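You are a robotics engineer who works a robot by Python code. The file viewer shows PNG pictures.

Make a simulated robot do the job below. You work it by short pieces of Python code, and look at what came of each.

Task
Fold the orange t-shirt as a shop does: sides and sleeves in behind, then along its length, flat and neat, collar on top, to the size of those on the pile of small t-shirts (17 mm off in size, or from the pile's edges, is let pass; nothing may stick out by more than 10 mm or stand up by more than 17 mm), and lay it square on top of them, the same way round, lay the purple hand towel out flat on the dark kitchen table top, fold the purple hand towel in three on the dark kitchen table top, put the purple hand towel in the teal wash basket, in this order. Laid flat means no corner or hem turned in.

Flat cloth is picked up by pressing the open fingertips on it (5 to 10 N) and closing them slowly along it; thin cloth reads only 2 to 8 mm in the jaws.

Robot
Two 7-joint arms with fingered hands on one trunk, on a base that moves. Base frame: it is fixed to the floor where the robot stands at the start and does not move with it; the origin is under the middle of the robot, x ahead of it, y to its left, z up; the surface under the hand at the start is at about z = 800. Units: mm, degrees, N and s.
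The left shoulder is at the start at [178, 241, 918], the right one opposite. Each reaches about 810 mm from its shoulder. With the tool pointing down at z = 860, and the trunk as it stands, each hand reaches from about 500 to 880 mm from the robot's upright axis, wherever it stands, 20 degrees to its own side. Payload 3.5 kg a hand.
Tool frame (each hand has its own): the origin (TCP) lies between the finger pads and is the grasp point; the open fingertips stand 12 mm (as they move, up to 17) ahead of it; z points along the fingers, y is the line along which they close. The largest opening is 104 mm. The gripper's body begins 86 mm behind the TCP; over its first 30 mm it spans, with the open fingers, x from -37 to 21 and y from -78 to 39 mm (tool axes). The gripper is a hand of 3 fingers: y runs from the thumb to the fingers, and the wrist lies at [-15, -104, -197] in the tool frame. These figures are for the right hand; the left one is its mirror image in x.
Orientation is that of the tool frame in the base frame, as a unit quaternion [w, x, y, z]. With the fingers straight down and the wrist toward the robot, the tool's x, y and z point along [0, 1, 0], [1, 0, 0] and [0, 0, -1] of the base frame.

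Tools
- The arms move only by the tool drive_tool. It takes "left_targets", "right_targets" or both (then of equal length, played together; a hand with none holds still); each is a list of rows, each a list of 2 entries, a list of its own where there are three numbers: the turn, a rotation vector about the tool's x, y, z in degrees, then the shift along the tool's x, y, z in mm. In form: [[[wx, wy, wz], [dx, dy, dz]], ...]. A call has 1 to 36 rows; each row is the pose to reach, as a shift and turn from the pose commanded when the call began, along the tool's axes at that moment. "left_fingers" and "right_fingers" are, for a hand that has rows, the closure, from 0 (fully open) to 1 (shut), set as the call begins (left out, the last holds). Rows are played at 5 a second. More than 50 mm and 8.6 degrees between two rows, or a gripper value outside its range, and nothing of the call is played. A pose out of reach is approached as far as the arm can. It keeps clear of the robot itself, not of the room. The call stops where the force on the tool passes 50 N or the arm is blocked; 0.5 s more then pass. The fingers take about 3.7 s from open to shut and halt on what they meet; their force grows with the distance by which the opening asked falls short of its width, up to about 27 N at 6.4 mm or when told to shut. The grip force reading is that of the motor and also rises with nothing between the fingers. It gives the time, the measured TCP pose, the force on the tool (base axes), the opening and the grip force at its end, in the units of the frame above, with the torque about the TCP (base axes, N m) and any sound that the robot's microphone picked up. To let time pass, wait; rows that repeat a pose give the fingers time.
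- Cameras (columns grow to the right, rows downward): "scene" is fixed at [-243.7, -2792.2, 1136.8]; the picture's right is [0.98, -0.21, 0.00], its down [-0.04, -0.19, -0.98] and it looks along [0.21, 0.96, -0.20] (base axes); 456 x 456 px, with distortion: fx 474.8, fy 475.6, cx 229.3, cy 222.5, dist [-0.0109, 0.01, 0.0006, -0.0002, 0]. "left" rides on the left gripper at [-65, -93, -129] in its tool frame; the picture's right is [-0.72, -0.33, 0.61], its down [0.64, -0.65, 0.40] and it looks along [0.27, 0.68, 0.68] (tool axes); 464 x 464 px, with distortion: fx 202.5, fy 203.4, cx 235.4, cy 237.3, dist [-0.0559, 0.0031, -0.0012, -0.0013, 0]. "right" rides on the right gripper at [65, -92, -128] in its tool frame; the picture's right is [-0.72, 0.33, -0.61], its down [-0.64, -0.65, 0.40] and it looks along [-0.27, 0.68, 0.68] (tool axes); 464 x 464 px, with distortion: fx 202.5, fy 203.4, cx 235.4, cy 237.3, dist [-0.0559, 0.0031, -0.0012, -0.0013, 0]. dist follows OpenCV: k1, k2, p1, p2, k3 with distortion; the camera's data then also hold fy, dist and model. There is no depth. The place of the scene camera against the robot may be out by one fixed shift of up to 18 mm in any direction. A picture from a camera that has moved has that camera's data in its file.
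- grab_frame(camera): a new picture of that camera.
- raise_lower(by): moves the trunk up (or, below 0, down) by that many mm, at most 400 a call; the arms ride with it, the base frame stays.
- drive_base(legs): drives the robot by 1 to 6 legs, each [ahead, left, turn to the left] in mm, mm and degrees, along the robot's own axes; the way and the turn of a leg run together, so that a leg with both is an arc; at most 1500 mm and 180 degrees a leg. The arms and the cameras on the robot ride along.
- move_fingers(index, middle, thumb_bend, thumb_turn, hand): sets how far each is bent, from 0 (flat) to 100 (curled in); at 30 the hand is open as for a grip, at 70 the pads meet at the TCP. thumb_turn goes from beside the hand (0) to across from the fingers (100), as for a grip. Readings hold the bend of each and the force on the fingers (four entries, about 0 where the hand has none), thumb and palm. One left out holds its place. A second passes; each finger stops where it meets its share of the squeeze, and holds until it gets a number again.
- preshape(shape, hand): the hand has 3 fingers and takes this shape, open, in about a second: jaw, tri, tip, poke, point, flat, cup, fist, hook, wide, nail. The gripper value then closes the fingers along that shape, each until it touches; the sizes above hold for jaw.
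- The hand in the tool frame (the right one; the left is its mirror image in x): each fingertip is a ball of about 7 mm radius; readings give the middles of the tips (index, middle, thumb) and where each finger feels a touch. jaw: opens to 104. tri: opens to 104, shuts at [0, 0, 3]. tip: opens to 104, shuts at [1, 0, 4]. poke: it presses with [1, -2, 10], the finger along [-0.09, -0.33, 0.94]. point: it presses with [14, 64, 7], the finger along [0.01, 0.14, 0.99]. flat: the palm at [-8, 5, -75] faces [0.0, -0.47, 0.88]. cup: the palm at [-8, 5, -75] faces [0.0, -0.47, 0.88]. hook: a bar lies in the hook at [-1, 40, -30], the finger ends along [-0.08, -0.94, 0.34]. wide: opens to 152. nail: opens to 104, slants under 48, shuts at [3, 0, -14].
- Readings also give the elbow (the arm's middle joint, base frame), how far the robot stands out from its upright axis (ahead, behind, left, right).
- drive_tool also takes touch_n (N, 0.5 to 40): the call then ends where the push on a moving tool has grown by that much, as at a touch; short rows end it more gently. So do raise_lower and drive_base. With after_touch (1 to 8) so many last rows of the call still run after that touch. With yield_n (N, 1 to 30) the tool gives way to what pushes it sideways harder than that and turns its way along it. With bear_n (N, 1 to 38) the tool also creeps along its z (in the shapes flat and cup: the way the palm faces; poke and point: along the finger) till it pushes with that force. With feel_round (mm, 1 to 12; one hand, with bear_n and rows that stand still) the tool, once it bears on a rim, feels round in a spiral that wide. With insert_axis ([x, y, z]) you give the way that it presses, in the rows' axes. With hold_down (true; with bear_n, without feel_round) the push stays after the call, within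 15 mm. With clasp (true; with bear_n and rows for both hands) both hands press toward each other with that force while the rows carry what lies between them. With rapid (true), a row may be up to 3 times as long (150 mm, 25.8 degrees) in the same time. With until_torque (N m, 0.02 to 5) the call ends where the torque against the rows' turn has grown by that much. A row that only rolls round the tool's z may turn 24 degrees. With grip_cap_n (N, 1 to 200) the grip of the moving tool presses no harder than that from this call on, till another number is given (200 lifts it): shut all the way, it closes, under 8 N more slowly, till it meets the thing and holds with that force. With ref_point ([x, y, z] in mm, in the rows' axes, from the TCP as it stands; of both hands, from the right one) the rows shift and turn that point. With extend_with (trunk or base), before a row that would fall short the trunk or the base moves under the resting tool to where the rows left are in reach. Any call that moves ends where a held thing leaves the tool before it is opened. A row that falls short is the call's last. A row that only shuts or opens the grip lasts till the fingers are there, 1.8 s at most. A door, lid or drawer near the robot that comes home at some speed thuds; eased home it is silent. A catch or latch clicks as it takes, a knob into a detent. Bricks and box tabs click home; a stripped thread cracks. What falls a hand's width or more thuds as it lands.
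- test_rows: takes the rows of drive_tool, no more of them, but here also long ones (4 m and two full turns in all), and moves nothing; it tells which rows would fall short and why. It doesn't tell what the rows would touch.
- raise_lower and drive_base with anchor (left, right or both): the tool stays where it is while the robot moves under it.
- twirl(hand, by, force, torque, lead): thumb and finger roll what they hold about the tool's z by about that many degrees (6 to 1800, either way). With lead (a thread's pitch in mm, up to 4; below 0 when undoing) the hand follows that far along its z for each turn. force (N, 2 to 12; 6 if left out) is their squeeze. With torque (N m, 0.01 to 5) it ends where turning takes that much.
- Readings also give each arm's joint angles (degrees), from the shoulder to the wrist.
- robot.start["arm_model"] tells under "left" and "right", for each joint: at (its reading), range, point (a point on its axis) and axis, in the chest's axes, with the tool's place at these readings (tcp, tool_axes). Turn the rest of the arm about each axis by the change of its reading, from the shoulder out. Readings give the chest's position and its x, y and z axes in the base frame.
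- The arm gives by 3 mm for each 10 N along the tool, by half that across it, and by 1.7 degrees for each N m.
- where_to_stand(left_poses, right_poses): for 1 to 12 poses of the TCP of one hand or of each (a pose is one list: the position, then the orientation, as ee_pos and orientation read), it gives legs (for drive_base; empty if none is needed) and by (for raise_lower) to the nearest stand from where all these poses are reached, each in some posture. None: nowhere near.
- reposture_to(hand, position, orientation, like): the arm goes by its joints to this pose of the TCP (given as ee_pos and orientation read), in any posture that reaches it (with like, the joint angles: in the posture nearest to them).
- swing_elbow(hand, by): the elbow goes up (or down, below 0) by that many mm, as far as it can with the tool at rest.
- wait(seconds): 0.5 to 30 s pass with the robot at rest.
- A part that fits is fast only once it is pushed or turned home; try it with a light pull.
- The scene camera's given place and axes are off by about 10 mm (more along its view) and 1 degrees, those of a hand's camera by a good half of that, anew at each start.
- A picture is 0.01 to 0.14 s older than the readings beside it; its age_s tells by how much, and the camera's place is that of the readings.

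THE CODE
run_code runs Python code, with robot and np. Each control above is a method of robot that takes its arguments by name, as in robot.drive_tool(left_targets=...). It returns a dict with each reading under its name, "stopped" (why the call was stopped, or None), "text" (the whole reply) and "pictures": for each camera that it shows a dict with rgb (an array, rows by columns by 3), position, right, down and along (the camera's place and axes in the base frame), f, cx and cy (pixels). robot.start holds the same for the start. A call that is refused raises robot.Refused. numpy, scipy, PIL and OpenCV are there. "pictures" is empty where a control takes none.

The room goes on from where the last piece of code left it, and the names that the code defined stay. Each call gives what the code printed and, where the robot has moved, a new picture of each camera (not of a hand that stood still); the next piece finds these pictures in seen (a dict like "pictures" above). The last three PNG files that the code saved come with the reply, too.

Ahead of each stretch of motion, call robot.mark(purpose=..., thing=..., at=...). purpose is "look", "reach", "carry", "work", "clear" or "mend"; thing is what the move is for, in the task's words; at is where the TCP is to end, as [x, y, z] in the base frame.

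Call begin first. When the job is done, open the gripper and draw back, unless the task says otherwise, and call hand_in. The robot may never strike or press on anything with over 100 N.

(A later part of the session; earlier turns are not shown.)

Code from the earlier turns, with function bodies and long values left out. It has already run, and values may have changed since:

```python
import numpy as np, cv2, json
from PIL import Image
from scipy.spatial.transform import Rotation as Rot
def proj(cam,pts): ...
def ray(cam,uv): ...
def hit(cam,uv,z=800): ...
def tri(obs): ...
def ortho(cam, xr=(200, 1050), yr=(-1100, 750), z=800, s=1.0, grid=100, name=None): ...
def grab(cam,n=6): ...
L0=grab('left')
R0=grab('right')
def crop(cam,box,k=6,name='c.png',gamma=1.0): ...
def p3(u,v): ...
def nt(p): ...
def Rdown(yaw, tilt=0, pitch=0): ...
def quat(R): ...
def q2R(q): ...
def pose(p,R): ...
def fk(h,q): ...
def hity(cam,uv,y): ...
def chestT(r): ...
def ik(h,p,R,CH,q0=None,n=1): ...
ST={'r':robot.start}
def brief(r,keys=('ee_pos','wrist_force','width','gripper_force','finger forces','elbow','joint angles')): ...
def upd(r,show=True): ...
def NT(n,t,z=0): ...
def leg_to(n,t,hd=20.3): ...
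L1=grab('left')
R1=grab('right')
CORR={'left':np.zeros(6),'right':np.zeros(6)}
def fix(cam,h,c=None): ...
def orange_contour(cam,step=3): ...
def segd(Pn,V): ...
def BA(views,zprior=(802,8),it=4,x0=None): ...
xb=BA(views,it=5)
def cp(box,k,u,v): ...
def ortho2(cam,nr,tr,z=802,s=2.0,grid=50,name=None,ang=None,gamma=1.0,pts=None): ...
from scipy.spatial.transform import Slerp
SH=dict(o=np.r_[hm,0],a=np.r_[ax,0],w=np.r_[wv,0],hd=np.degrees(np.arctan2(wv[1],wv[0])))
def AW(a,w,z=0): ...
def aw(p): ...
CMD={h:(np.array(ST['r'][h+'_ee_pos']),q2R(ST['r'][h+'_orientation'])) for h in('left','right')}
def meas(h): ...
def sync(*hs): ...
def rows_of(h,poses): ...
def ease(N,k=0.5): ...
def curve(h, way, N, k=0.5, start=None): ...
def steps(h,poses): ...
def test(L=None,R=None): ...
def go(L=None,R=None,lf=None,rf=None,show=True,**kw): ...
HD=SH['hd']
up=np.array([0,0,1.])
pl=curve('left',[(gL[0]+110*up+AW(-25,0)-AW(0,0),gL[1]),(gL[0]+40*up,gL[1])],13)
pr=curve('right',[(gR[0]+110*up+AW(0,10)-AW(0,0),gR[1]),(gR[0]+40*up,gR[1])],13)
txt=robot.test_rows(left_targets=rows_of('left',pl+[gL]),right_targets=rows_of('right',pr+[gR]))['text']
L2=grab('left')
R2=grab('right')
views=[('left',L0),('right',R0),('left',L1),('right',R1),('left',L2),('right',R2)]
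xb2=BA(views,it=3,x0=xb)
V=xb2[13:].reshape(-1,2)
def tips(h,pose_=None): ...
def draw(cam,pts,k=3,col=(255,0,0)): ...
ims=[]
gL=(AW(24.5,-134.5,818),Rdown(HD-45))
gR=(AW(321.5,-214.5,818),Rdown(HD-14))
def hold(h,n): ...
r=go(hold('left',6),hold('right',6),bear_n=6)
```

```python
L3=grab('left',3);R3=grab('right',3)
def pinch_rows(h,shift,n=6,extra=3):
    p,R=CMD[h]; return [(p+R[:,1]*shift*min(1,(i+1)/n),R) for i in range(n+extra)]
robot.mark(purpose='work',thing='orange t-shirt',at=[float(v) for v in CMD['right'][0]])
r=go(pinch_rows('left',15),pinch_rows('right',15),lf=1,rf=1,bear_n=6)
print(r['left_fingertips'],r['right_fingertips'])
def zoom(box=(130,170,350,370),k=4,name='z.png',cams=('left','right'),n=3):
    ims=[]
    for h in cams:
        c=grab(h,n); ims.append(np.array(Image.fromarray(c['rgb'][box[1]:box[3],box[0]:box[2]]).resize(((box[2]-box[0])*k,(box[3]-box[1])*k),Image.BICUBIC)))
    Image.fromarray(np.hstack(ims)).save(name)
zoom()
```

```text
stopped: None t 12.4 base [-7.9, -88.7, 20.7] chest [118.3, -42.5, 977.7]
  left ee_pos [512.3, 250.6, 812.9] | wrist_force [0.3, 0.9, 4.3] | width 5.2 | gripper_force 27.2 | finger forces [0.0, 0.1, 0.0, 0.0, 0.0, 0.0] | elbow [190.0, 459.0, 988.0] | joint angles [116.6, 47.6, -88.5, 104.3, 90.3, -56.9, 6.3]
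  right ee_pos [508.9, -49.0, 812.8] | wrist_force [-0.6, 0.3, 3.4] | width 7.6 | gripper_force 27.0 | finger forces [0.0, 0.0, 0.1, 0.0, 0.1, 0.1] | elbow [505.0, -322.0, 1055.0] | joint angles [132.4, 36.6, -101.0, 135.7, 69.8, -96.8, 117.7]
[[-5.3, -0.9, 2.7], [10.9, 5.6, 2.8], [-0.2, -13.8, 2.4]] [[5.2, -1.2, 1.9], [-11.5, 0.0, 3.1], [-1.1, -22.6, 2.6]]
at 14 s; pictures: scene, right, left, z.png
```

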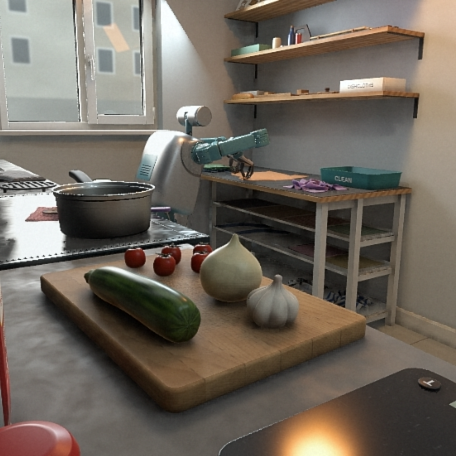

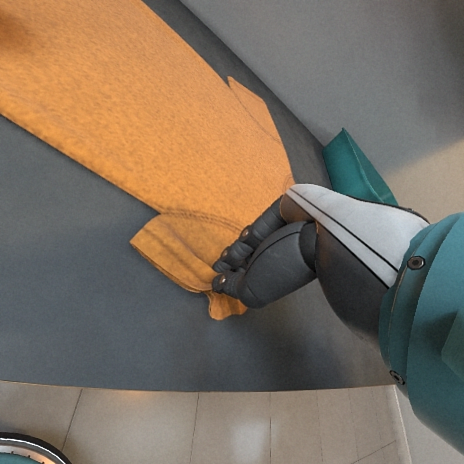

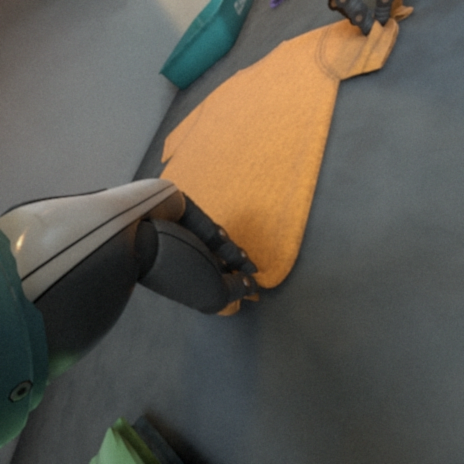

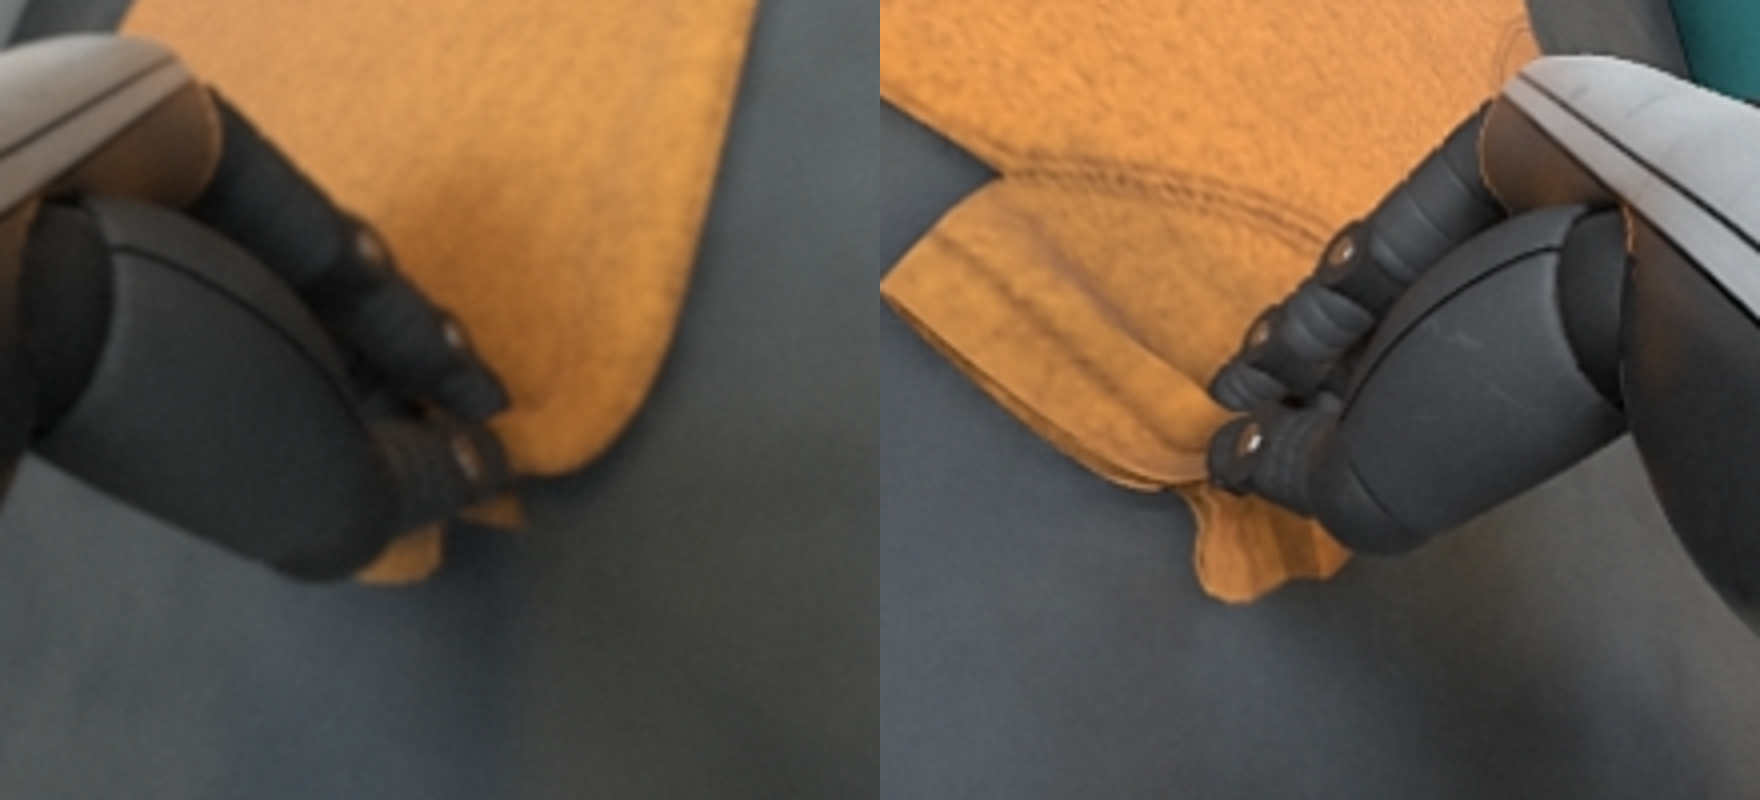

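```python
views=[('left',L0),('right',R0),('left',L1),('right',R1),('left',L2),('right',R2),('left',L3),('right',R3)]
xb3=BA(views,zprior=(803,0.3),it=3,x0=xb2);print(np.round(xb3[:13],2));V=xb3[13:].reshape(-1,2)
print(aw(np.c_[V,np.zeros(12)])[:,:2])
CORR['left']=xb3[:6].copy();CORR['right']=xb3[6:12].copy()
def orthoS(cam,h,name=None,z=803,s=2,ar=(-60,500),wr=(-300,300),gamma=1.0):
    # shirt frame: up=+w, right=+a
    A,W=np.meshgrid(np.arange(ar[0],ar[1],1/s),np.arange(wr[1],wr[0],-1/s))
    uv=np.nan_to_num(proj(fix(cam,h),SH['o']+A[...,None]*SH['a']+W[...,None]*SH['w']+np.array([0,0,z])),nan=-10).astype(np.float32)
    im=cv2.remap(cam['rgb'],uv[...,0],uv[...,1],cv2.INTER_CUBIC,borderValue=0); im=(255*(im/255.)**gamma).astype(np.uint8); ov=im.copy()
    ga=range(int(np.ceil(ar[0]/50)*50),ar[1],50);gw=range(int(np.ceil(wr[0]/50)*50),wr[1],50)
    for a in ga: cv2.line(ov,(int((a-ar[0])*s),0),(int((a-ar[0])*s),im.shape[0]),(255,255,255),1)
    for w in gw: cv2.line(ov,(0,int((wr[1]-w)*s)),(im.shape[1],int((wr[1]-w)*s)),(255,255,255),1)
    im=cv2.addWeighted(im,.75,ov,.25,0)
    for a in ga: cv2.putText(im,str(a),(int((a-ar[0])*s)+2,12),0,.45,(0,255,255),1,cv2.LINE_AA)
    for w in gw: cv2.putText(im,str(w),(2,int((wr[1]-w)*s)-2),0,.45,(255,255,0),1,cv2.LINE_AA)
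    if name: Image.fromarray(im).save(name)
    return im
orthoS(R0,'right','c1.png')
for h in('left','right'): print(h,aw(meas(h)[0]),aw(tips(h)))
```

```text
rms 0.7786777102439737 [134, 149, 117, 169, 176, 169, 162, 165]
[ -0.4   0.3  -0.3  -6.   -1.4   2.9  -0.7   0.5  -0.    7.7   3.2  -8.8 803. ]
[[   4.1  169.8]
 [  -2.4 -159.6]
 [ 261.9 -166.1]
 [ 246.  -201. ]
 [ 337.4 -263.2]
 [ 398.8 -161.5]
 [ 435.5  -69. ]
 [ 436.7   70.5]
 [ 399.8  165.7]
 [ 345.9  263. ]
 [ 253.6  210.1]
 [ 267.6  163.7]]
left [  35.4 -124.   812.9] [[  38.5 -128.4  810.2]
 [  31.6 -112.3  810.1]
 [  25.7 -133.9  810.4]]
right [ 325.  -200.7  812.8] [[ 319.7 -200.6  810.9]
 [ 336.2 -203.4  809.7]
 [ 320.7 -222.9  810.2]]
at 14 s; pictures: c1.png
```

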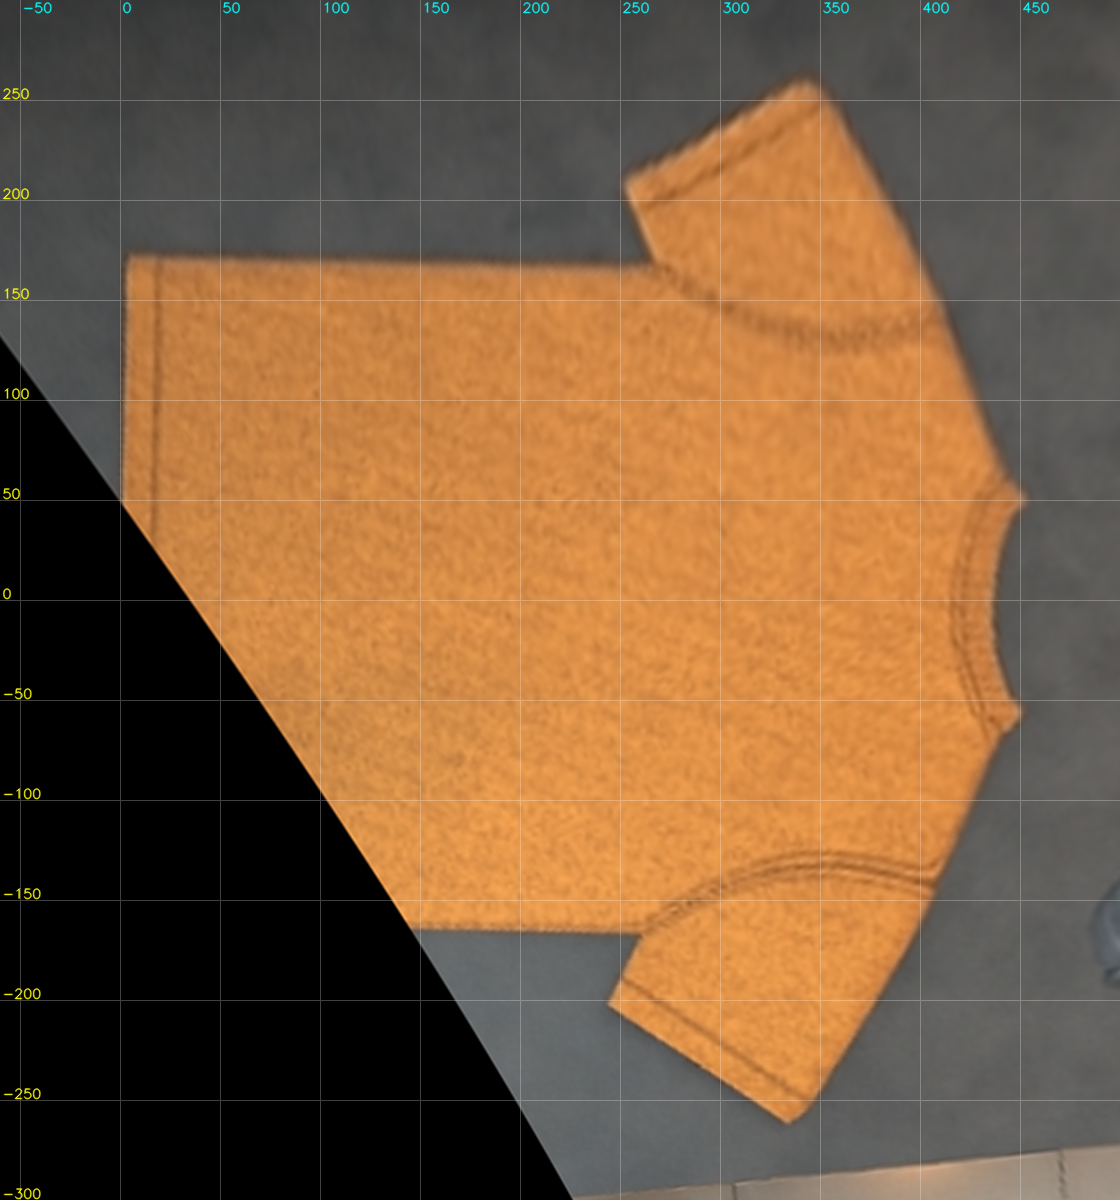

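```python
def arc(h,p1,R1_,H,N,k=0.4):
    p0,R0_=CMD[h]; s=ease(N,k); ph=np.pi*s; u=0.5-0.5*np.cos(ph)
    u=0.6*u+0.4*s
    rr=Slerp([0,1],Rot.from_matrix([R0_,R1_]))(np.clip(s,0,1)).as_matrix()
    return [(p0+(p1-p0)*ui+up*H*np.sin(f),R) for ui,f,R in zip(u,ph,rr)]
pl=arc('left',AW(31,-40,823),Rdown(HD+42),26,16); pr=arc('right',AW(324,35,823),Rdown(HD+14),78,16)
print(steps('left',pl),steps('right',pr))
txt=robot.test_rows(left_targets=rows_of('left',pl),right_targets=rows_of('right',pr))['text'];print(txt)
if 'fall short' not in txt:
    robot.mark(purpose='work',thing='orange t-shirt',at=[float(v) for v in pr[-1][0]])
    r=go(pl,pr)
    Lc=grab('left',3);Rc=grab('right',3)
    Image.fromarray(np.hstack([cv2.resize(c['rgb'],None,fx=2,fy=2,interpolation=cv2.INTER_CUBIC) for c in(Lc,Rc)])).save('c1.png')
    Image.fromarray(np.hstack([orthoS(Lc,'left',s=1.5),orthoS(Rc,'right',s=1.5)])).save('c2.png')
```

```text
(np.float64(8.766834577188565), np.float64(6.664167991485796)) (np.float64(24.26837050432249), np.float64(2.1245485846952583))
every row is in reach
left fingertips at the last pose, as now bent (base frame): [[598.0, 273.0, 817.0], [582.0, 282.0, 818.0], [587.0, 268.0, 818.0]]
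right fingertips at the last pose, as now bent (base frame): [[733.0, 12.0, 819.0], [741.0, -3.0, 818.0], [727.0, 1.0, 819.0]]
stopped: None t 17.2 base [-7.8, -88.7, 20.7] chest [118.4, -42.4, 978.7]
  left ee_pos [592.3, 276.2, 819.8] | wrist_force [-0.1, 0.9, -0.1] | width 0.0 | gripper_force 26.6 | finger forces [0.0, 0.0, 0.0, 0.0, 0.0, 0.1] | elbow [296.0, 361.0, 1021.0] | joint angles [122.4, 19.8, -96.6, 82.8, 63.3, -93.6, 97.4]
  right ee_pos [738.2, 8.5, 821.0] | wrist_force [-0.2, 0.2, 0.4] | width 0.0 | gripper_force 27.0 | finger forces [0.0, 0.0, 0.0, 0.0, 0.1, 0.0] | elbow [518.0, -299.0, 1014.0] | joint angles [122.0, 33.0, -97.1, 80.0, 72.9, -61.9, 45.5]
at 17 s; pictures: scene, right, left, c1.png, c2.png
```

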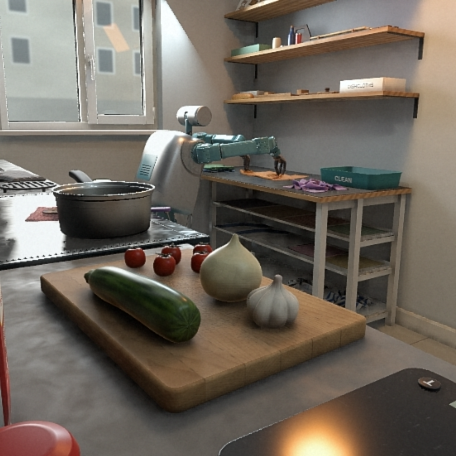

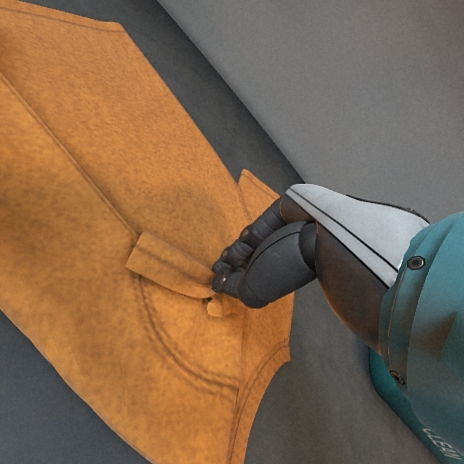

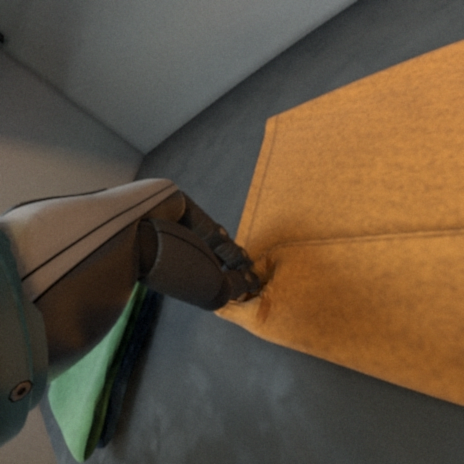

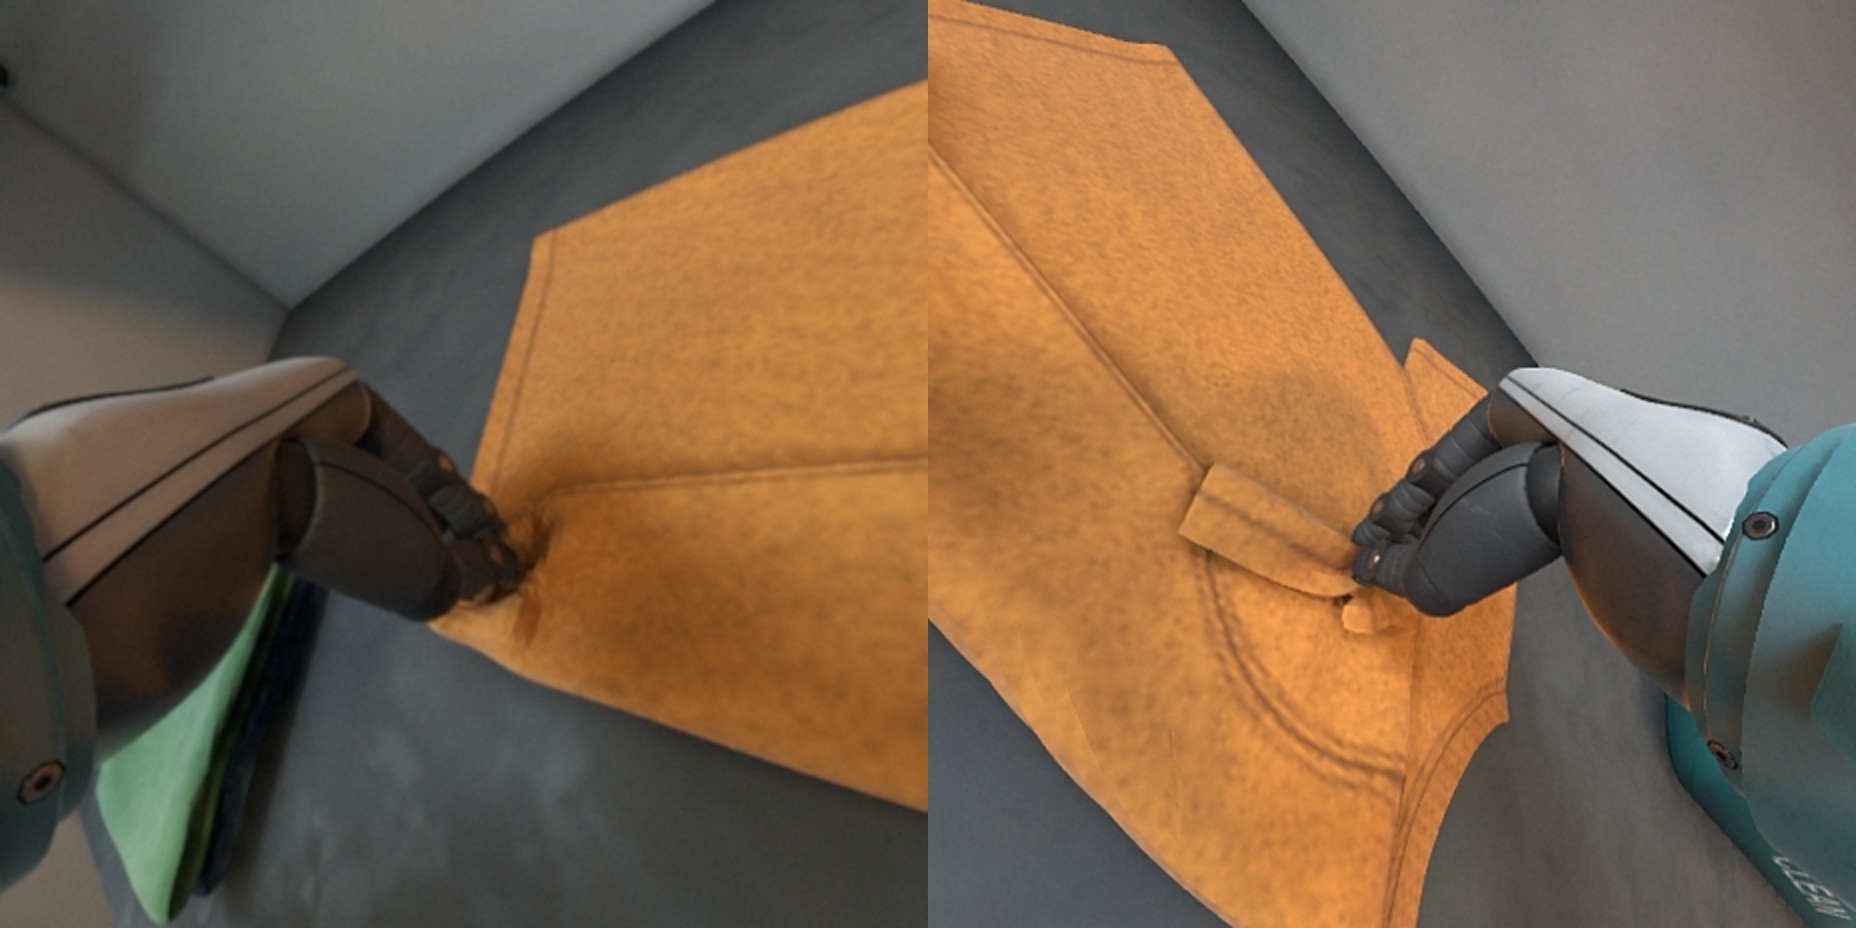

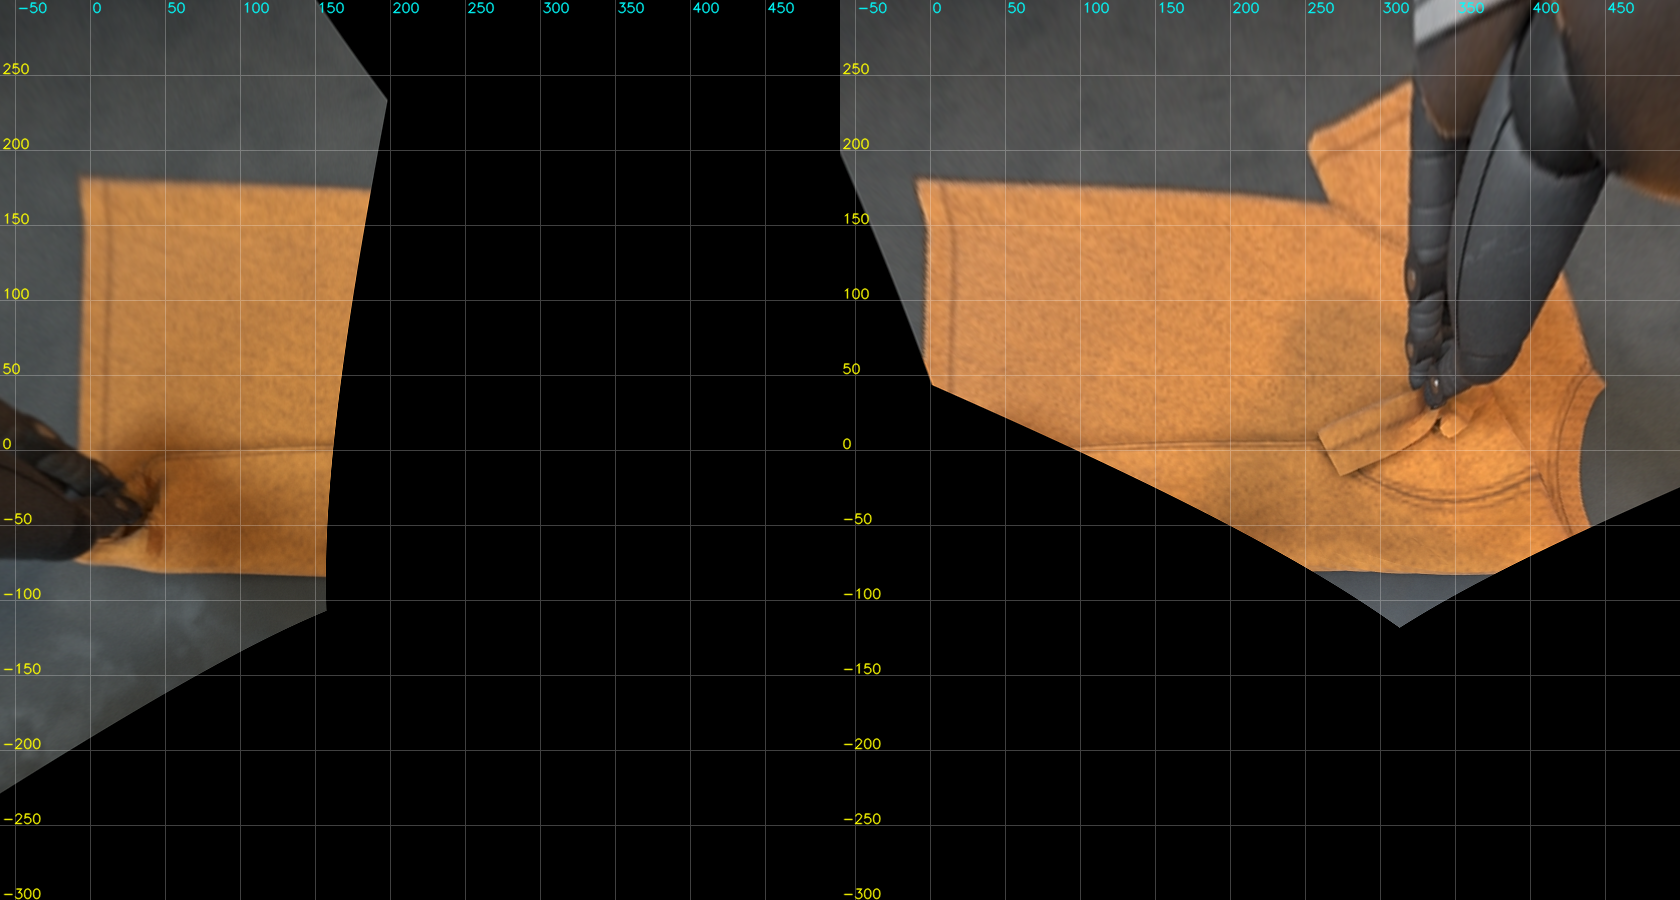

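```python
robot.mark(purpose='clear',thing='orange t-shirt',at=[float(v) for v in AW(322,70,930)])
def release_rows(h,way,nh=4,N=8):
    p,R=CMD[h]; st=(p+up*6,R)
    return [(p+up*6*((i+1)/nh)**2,R) for i in range(nh)]+curve(h,way,N,start=st)
pl=release_rows('left',[(CMD['left'][0]+up*45,CMD['left'][1]),(AW(30,-10,930),Rdown(HD+42))],4,7)
pr=release_rows('right',[(CMD['right'][0]+up*45,CMD['right'][1]),(AW(322,65,930),Rdown(HD+14))],4,7)
r=go(pl,pr,lf=0.654,rf=0.654)
def look(name='c2.png',z=803,s=1.5,**kw):
    global Lc,Rc
    Lc=grab('left',3);Rc=grab('right',3)
    Image.fromarray(np.hstack([cv2.resize(c['rgb'],None,fx=2,fy=2,interpolation=cv2.INTER_CUBIC) for c in(Lc,Rc)])).save('c1.png')
    Image.fromarray(np.hstack([orthoS(Lc,'left',s=s,z=z,**kw),orthoS(Rc,'right',s=s,z=z,**kw)])).save(name)
look()
def torob(p,b):
    a=np.radians(b[2]);d=np.array(p)[:,:2]-np.array(b[:2]);return np.c_[d[:,0]*np.cos(a)+d[:,1]*np.sin(a),-d[:,0]*np.sin(a)+d[:,1]*np.cos(a)]
for z in(150,250,350):
    print(z,torob(hit(fix(R1,'right'),[p3(3,1220),p3(70,1270),p3(112,1385)],z),[-7.8,-88.5,20.7]).tolist(),torob(hit(fix(R2,'right'),[(2,419),(40,423),(65,440),(79,461)],z),[-7.8,-88.5,20.7]).round().tolist())
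```

```text
stopped: None t 21.0 base [-7.8, -88.7, 20.7] chest [118.4, -42.5, 979.0]
  left ee_pos [621.7, 284.1, 926.8] | wrist_force [0.0, 0.0, -0.6] | width 34.4 | gripper_force 0.1 | finger forces [0.0, 0.1, 0.0, 0.1, 0.0, 0.1] | elbow [305.0, 324.0, 1068.0] | joint angles [130.9, 12.4, -92.0, 63.4, 68.4, -96.9, 81.9]
  right ee_pos [766.7, 18.3, 928.2] | wrist_force [-0.7, 0.3, -0.1] | width 34.8 | gripper_force 0.1 | finger forces [0.1, 0.0, 0.0, 0.0, 0.0, 0.0] | elbow [511.0, -256.0, 1058.0] | joint angles [129.7, 24.2, -91.8, 59.7, 83.2, -70.2, 30.1]
150 [[233.32719128792237, 15.059421765999204], [218.63889261650655, -75.82290505813758], [143.37802781682876, -187.8633568623381]] [[232.0, 15.0], [225.0, -70.0], [186.0, -142.0], [136.0, -192.0]]
250 [[253.36815212606749, 12.185536734115232], [240.00446109995985, -70.50091746871345], [171.53070753326418, -172.43743263847963]] [[254.0, 8.0], [247.0, -67.0], [213.0, -131.0], [169.0, -175.0]]
350 [[273.40911296421257, 9.311651702231302], [261.37002958341316, -65.17892987928936], [199.68338724969956, -157.01150841462118]] [[275.0, 0.0], [269.0, -64.0], [239.0, -119.0], [201.0, -157.0]]
at 21 s; pictures: scene, right, left, c1.png, c2.png
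```

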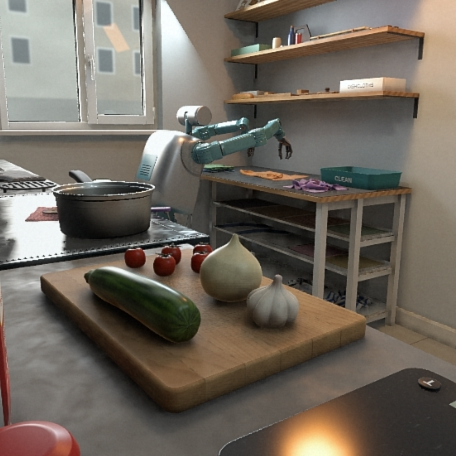

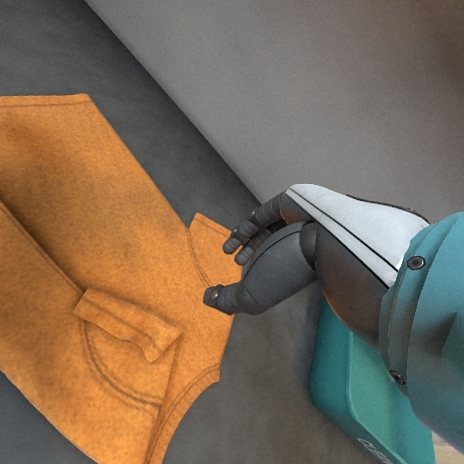

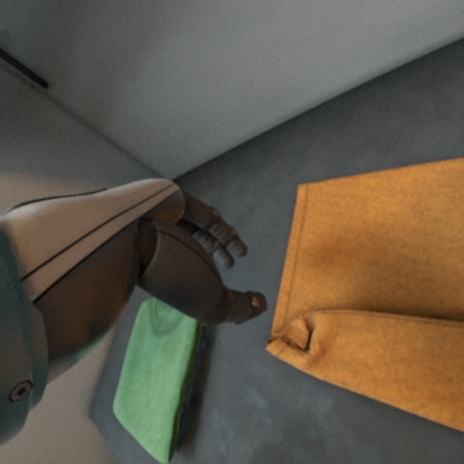

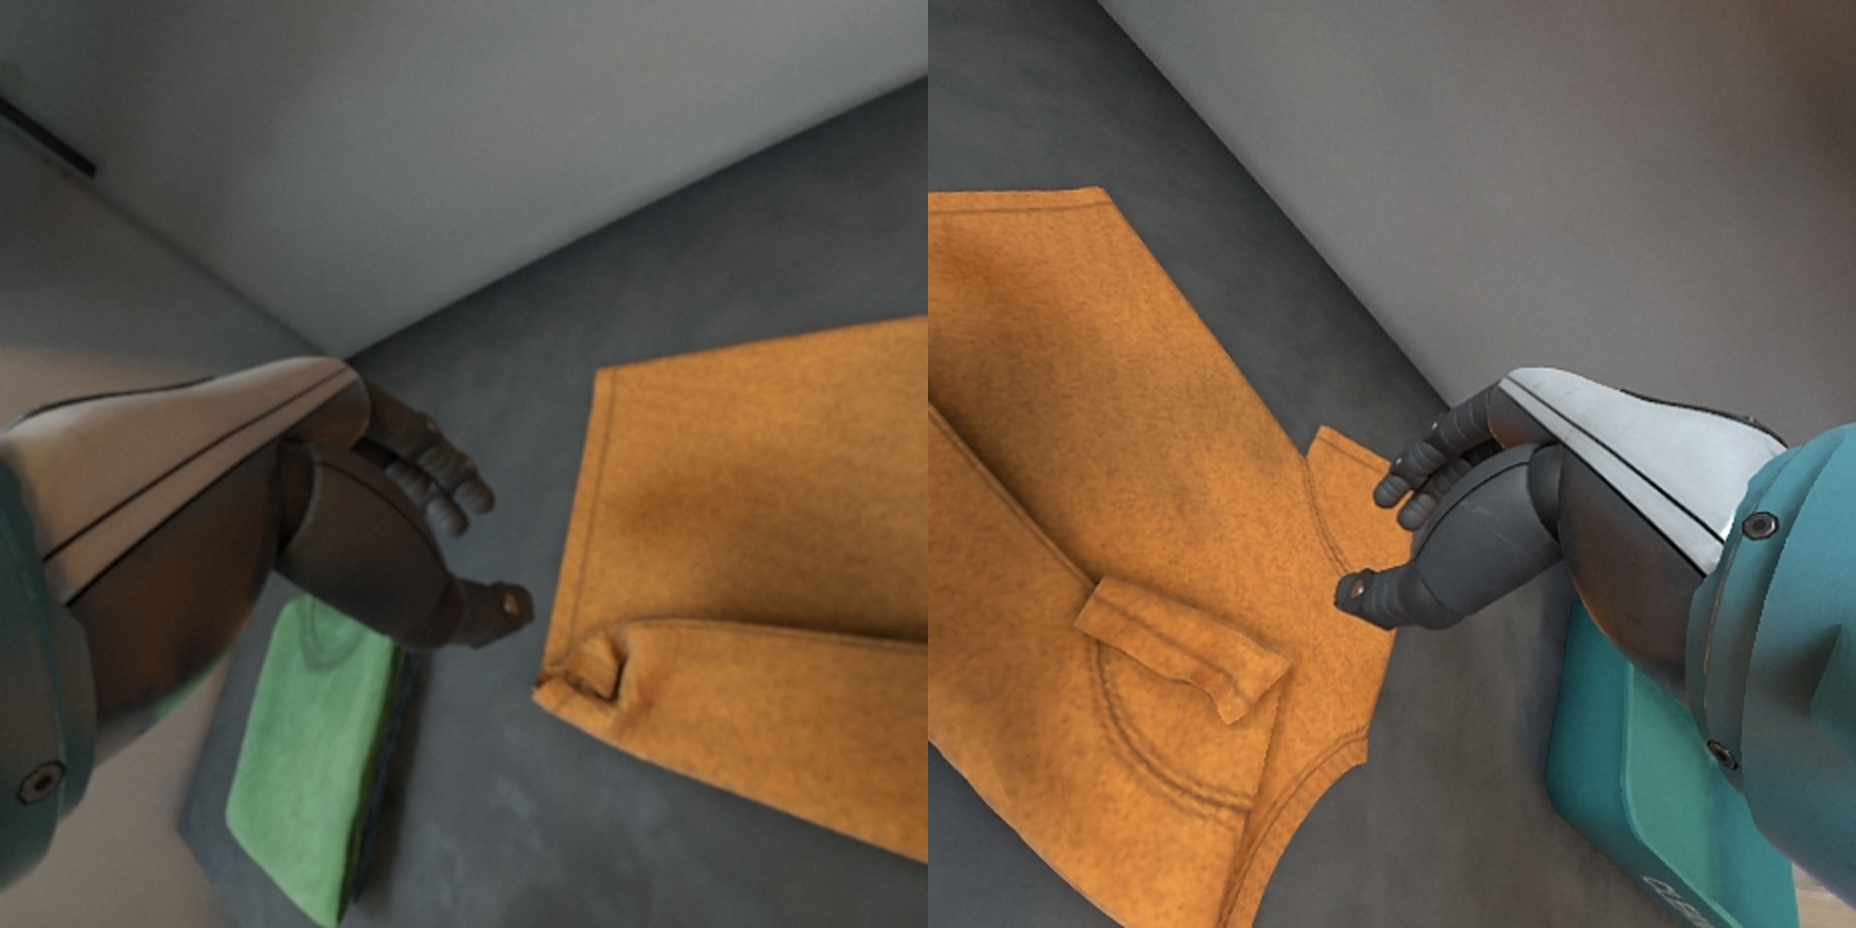

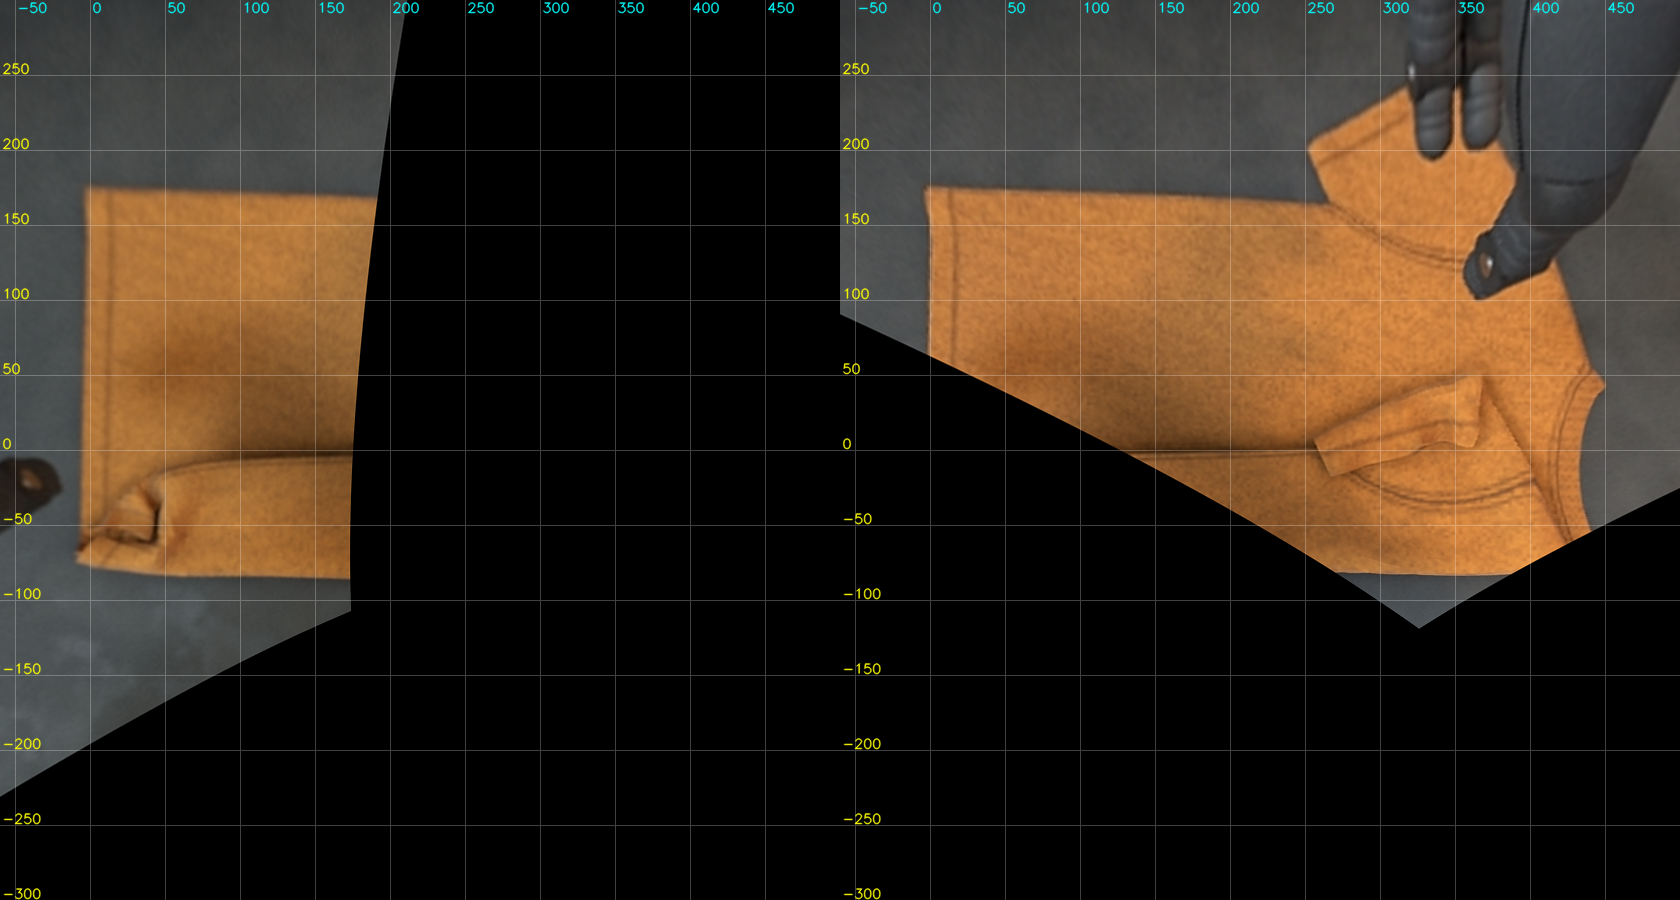

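```python
LOG=[]
def snap(tag,n=3,cams=('left','right')):
    d={h:grab(h,n) for h in cams}; d['tag']=tag; d['r']=ST['r']; LOG.append(d); return d
A_=snap('after near fold',6)
robot.mark(purpose='reach',thing='orange t-shirt',at=[885,45,928])
r=upd(robot.drive_base(legs=[leg_to(85,-100)])); sync()
B_=snap('far stand',6)
def sweep(cams,grid,zs,win=9,s=1.0):
    # grid: HxWx3 points at z=0 ; returns best z and score
    def prep(c):
        g=c['rgb'].astype(np.float32)[...,:2].mean(2); return np.log(g+5)
    gs=[prep(c) for c in cams]; sc=[]
    for z in zs:
        ims=[]
        for c,g in zip(cams,gs):
            uv=np.nan_to_num(proj(c,grid+np.array([0,0,z])),nan=-10).astype(np.float32)
            im=cv2.remap(g,uv[...,0],uv[...,1],cv2.INTER_CUBIC,borderValue=0)
            im=cv2.GaussianBlur(im,(0,0),0.8*s)-cv2.GaussianBlur(im,(0,0),3*s); im=np.tanh(im/0.03); ims.append(im)
        t=0;n=0
        for i in range(len(ims)):
            for j in range(i):
                a,b=ims[i],ims[j];G=lambda x:cv2.GaussianBlur(x,(0,0),win*s/2)
                t=t+G(a*b)/np.sqrt(G(a*a)*G(b*b)+1e-6);n+=1
        sc.append(t/n)
    sc=np.array(sc);k=sc.argmax(0);return np.array(zs)[k],sc.max(0)
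def gridS(ar,wr,s=1):
    A,W=np.meshgrid(np.arange(ar[0],ar[1],1/s),np.arange(wr[1],wr[0],-1/s)); return SH['o']+A[...,None]*SH['a']+W[...,None]*SH['w']
def showz(Z,S,lo,hi,thr=0.45,k=2):
    im=cv2.applyColorMap(np.clip((Z-lo)/(hi-lo)*255,0,255).astype(np.uint8),cv2.COLORMAP_TURBO)[...,::-1].copy(); im[S<thr]=0
    return cv2.resize(im,None,fx=k,fy=k,interpolation=cv2.INTER_NEAREST)
g=gridS((-30,470),(-120,280))
Z,S=sweep([fix(A_['right'],'right'),fix(B_['right'],'right')],g,np.arange(790,830,0.5))
Z2,S2=sweep([fix(A_['left'],'left'),fix(B_['left'],'left')],g,np.arange(790,830,0.5),win=12)
Image.fromarray(np.hstack([showz(Z2,S2,795,825)[:,:520],showz(Z,S,795,825)])).save('c1.png')
def zat(Z,S,a,w,ar0=-30,wr1=280,r=5):
    z=Z[wr1-w-r:wr1-w+r,a-ar0-r:a-ar0+r];s=S[wr1-w-r:wr1-w+r,a-ar0-r:a-ar0+r];return round(float(np.median(z)),1),round(float(s.mean()),2)
for a,w in[(100,100),(200,100),(250,100),(200,30),(230,-20),(300,15),(340,25),(350,-10),(390,30),(300,80),(300,190)]: print(a,w,zat(Z,S,a,w),zat(Z2,S2,a,w))
Image.fromarray(np.hstack([orthoS(B_['left'],'left',s=1.5),orthoS(B_['right'],'right',s=1.5)])).save('c2.png')
```

```text
stopped: None t 22.5 base [112.3, -63.8, 20.3] chest [239.4, -19.0, 978.9]
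  left ee_pos [743.9, 305.6, 926.0] | wrist_force [0.3, 0.5, 0.2] | width 34.4 | gripper_force 0.0 | finger forces [0.0, 0.0, 0.0, 0.0, 0.0, 0.0] | elbow [427.0, 347.0, 1068.0] | joint angles [130.9, 12.5, -92.0, 63.5, 68.4, -96.9, 82.0]
  right ee_pos [888.1, 38.9, 927.8] | wrist_force [0.6, 0.7, -0.1] | width 34.8 | gripper_force 0.1 | finger forces [0.0, 0.0, 0.0, 0.1, 0.1, 0.0] | elbow [630.0, -234.0, 1058.0] | joint angles [129.7, 24.2, -91.8, 59.7, 83.1, -70.2, 30.2]
100 100 (794.2, 0.0) (807.0, 0.86)
200 100 (805.0, 0.52) (794.5, 0.97)
250 100 (805.5, 0.91) (790.0, 0.0)
200 30 (790.0, 0.0) (823.8, 0.38)
230 -20 (790.0, 0.0) (790.0, 0.0)
300 15 (829.5, -0.01) (790.0, 0.0)
340 25 (823.0, 0.43) (790.0, 0.0)
350 -10 (806.5, 0.05) (790.0, 0.0)
390 30 (822.5, 0.1) (790.0, 0.0)
300 80 (805.5, 0.92) (790.0, 0.0)
300 190 (805.0, 0.85) (790.0, 0.0)
at 22 s; pictures: scene, right, left, c1.png, c2.png
```

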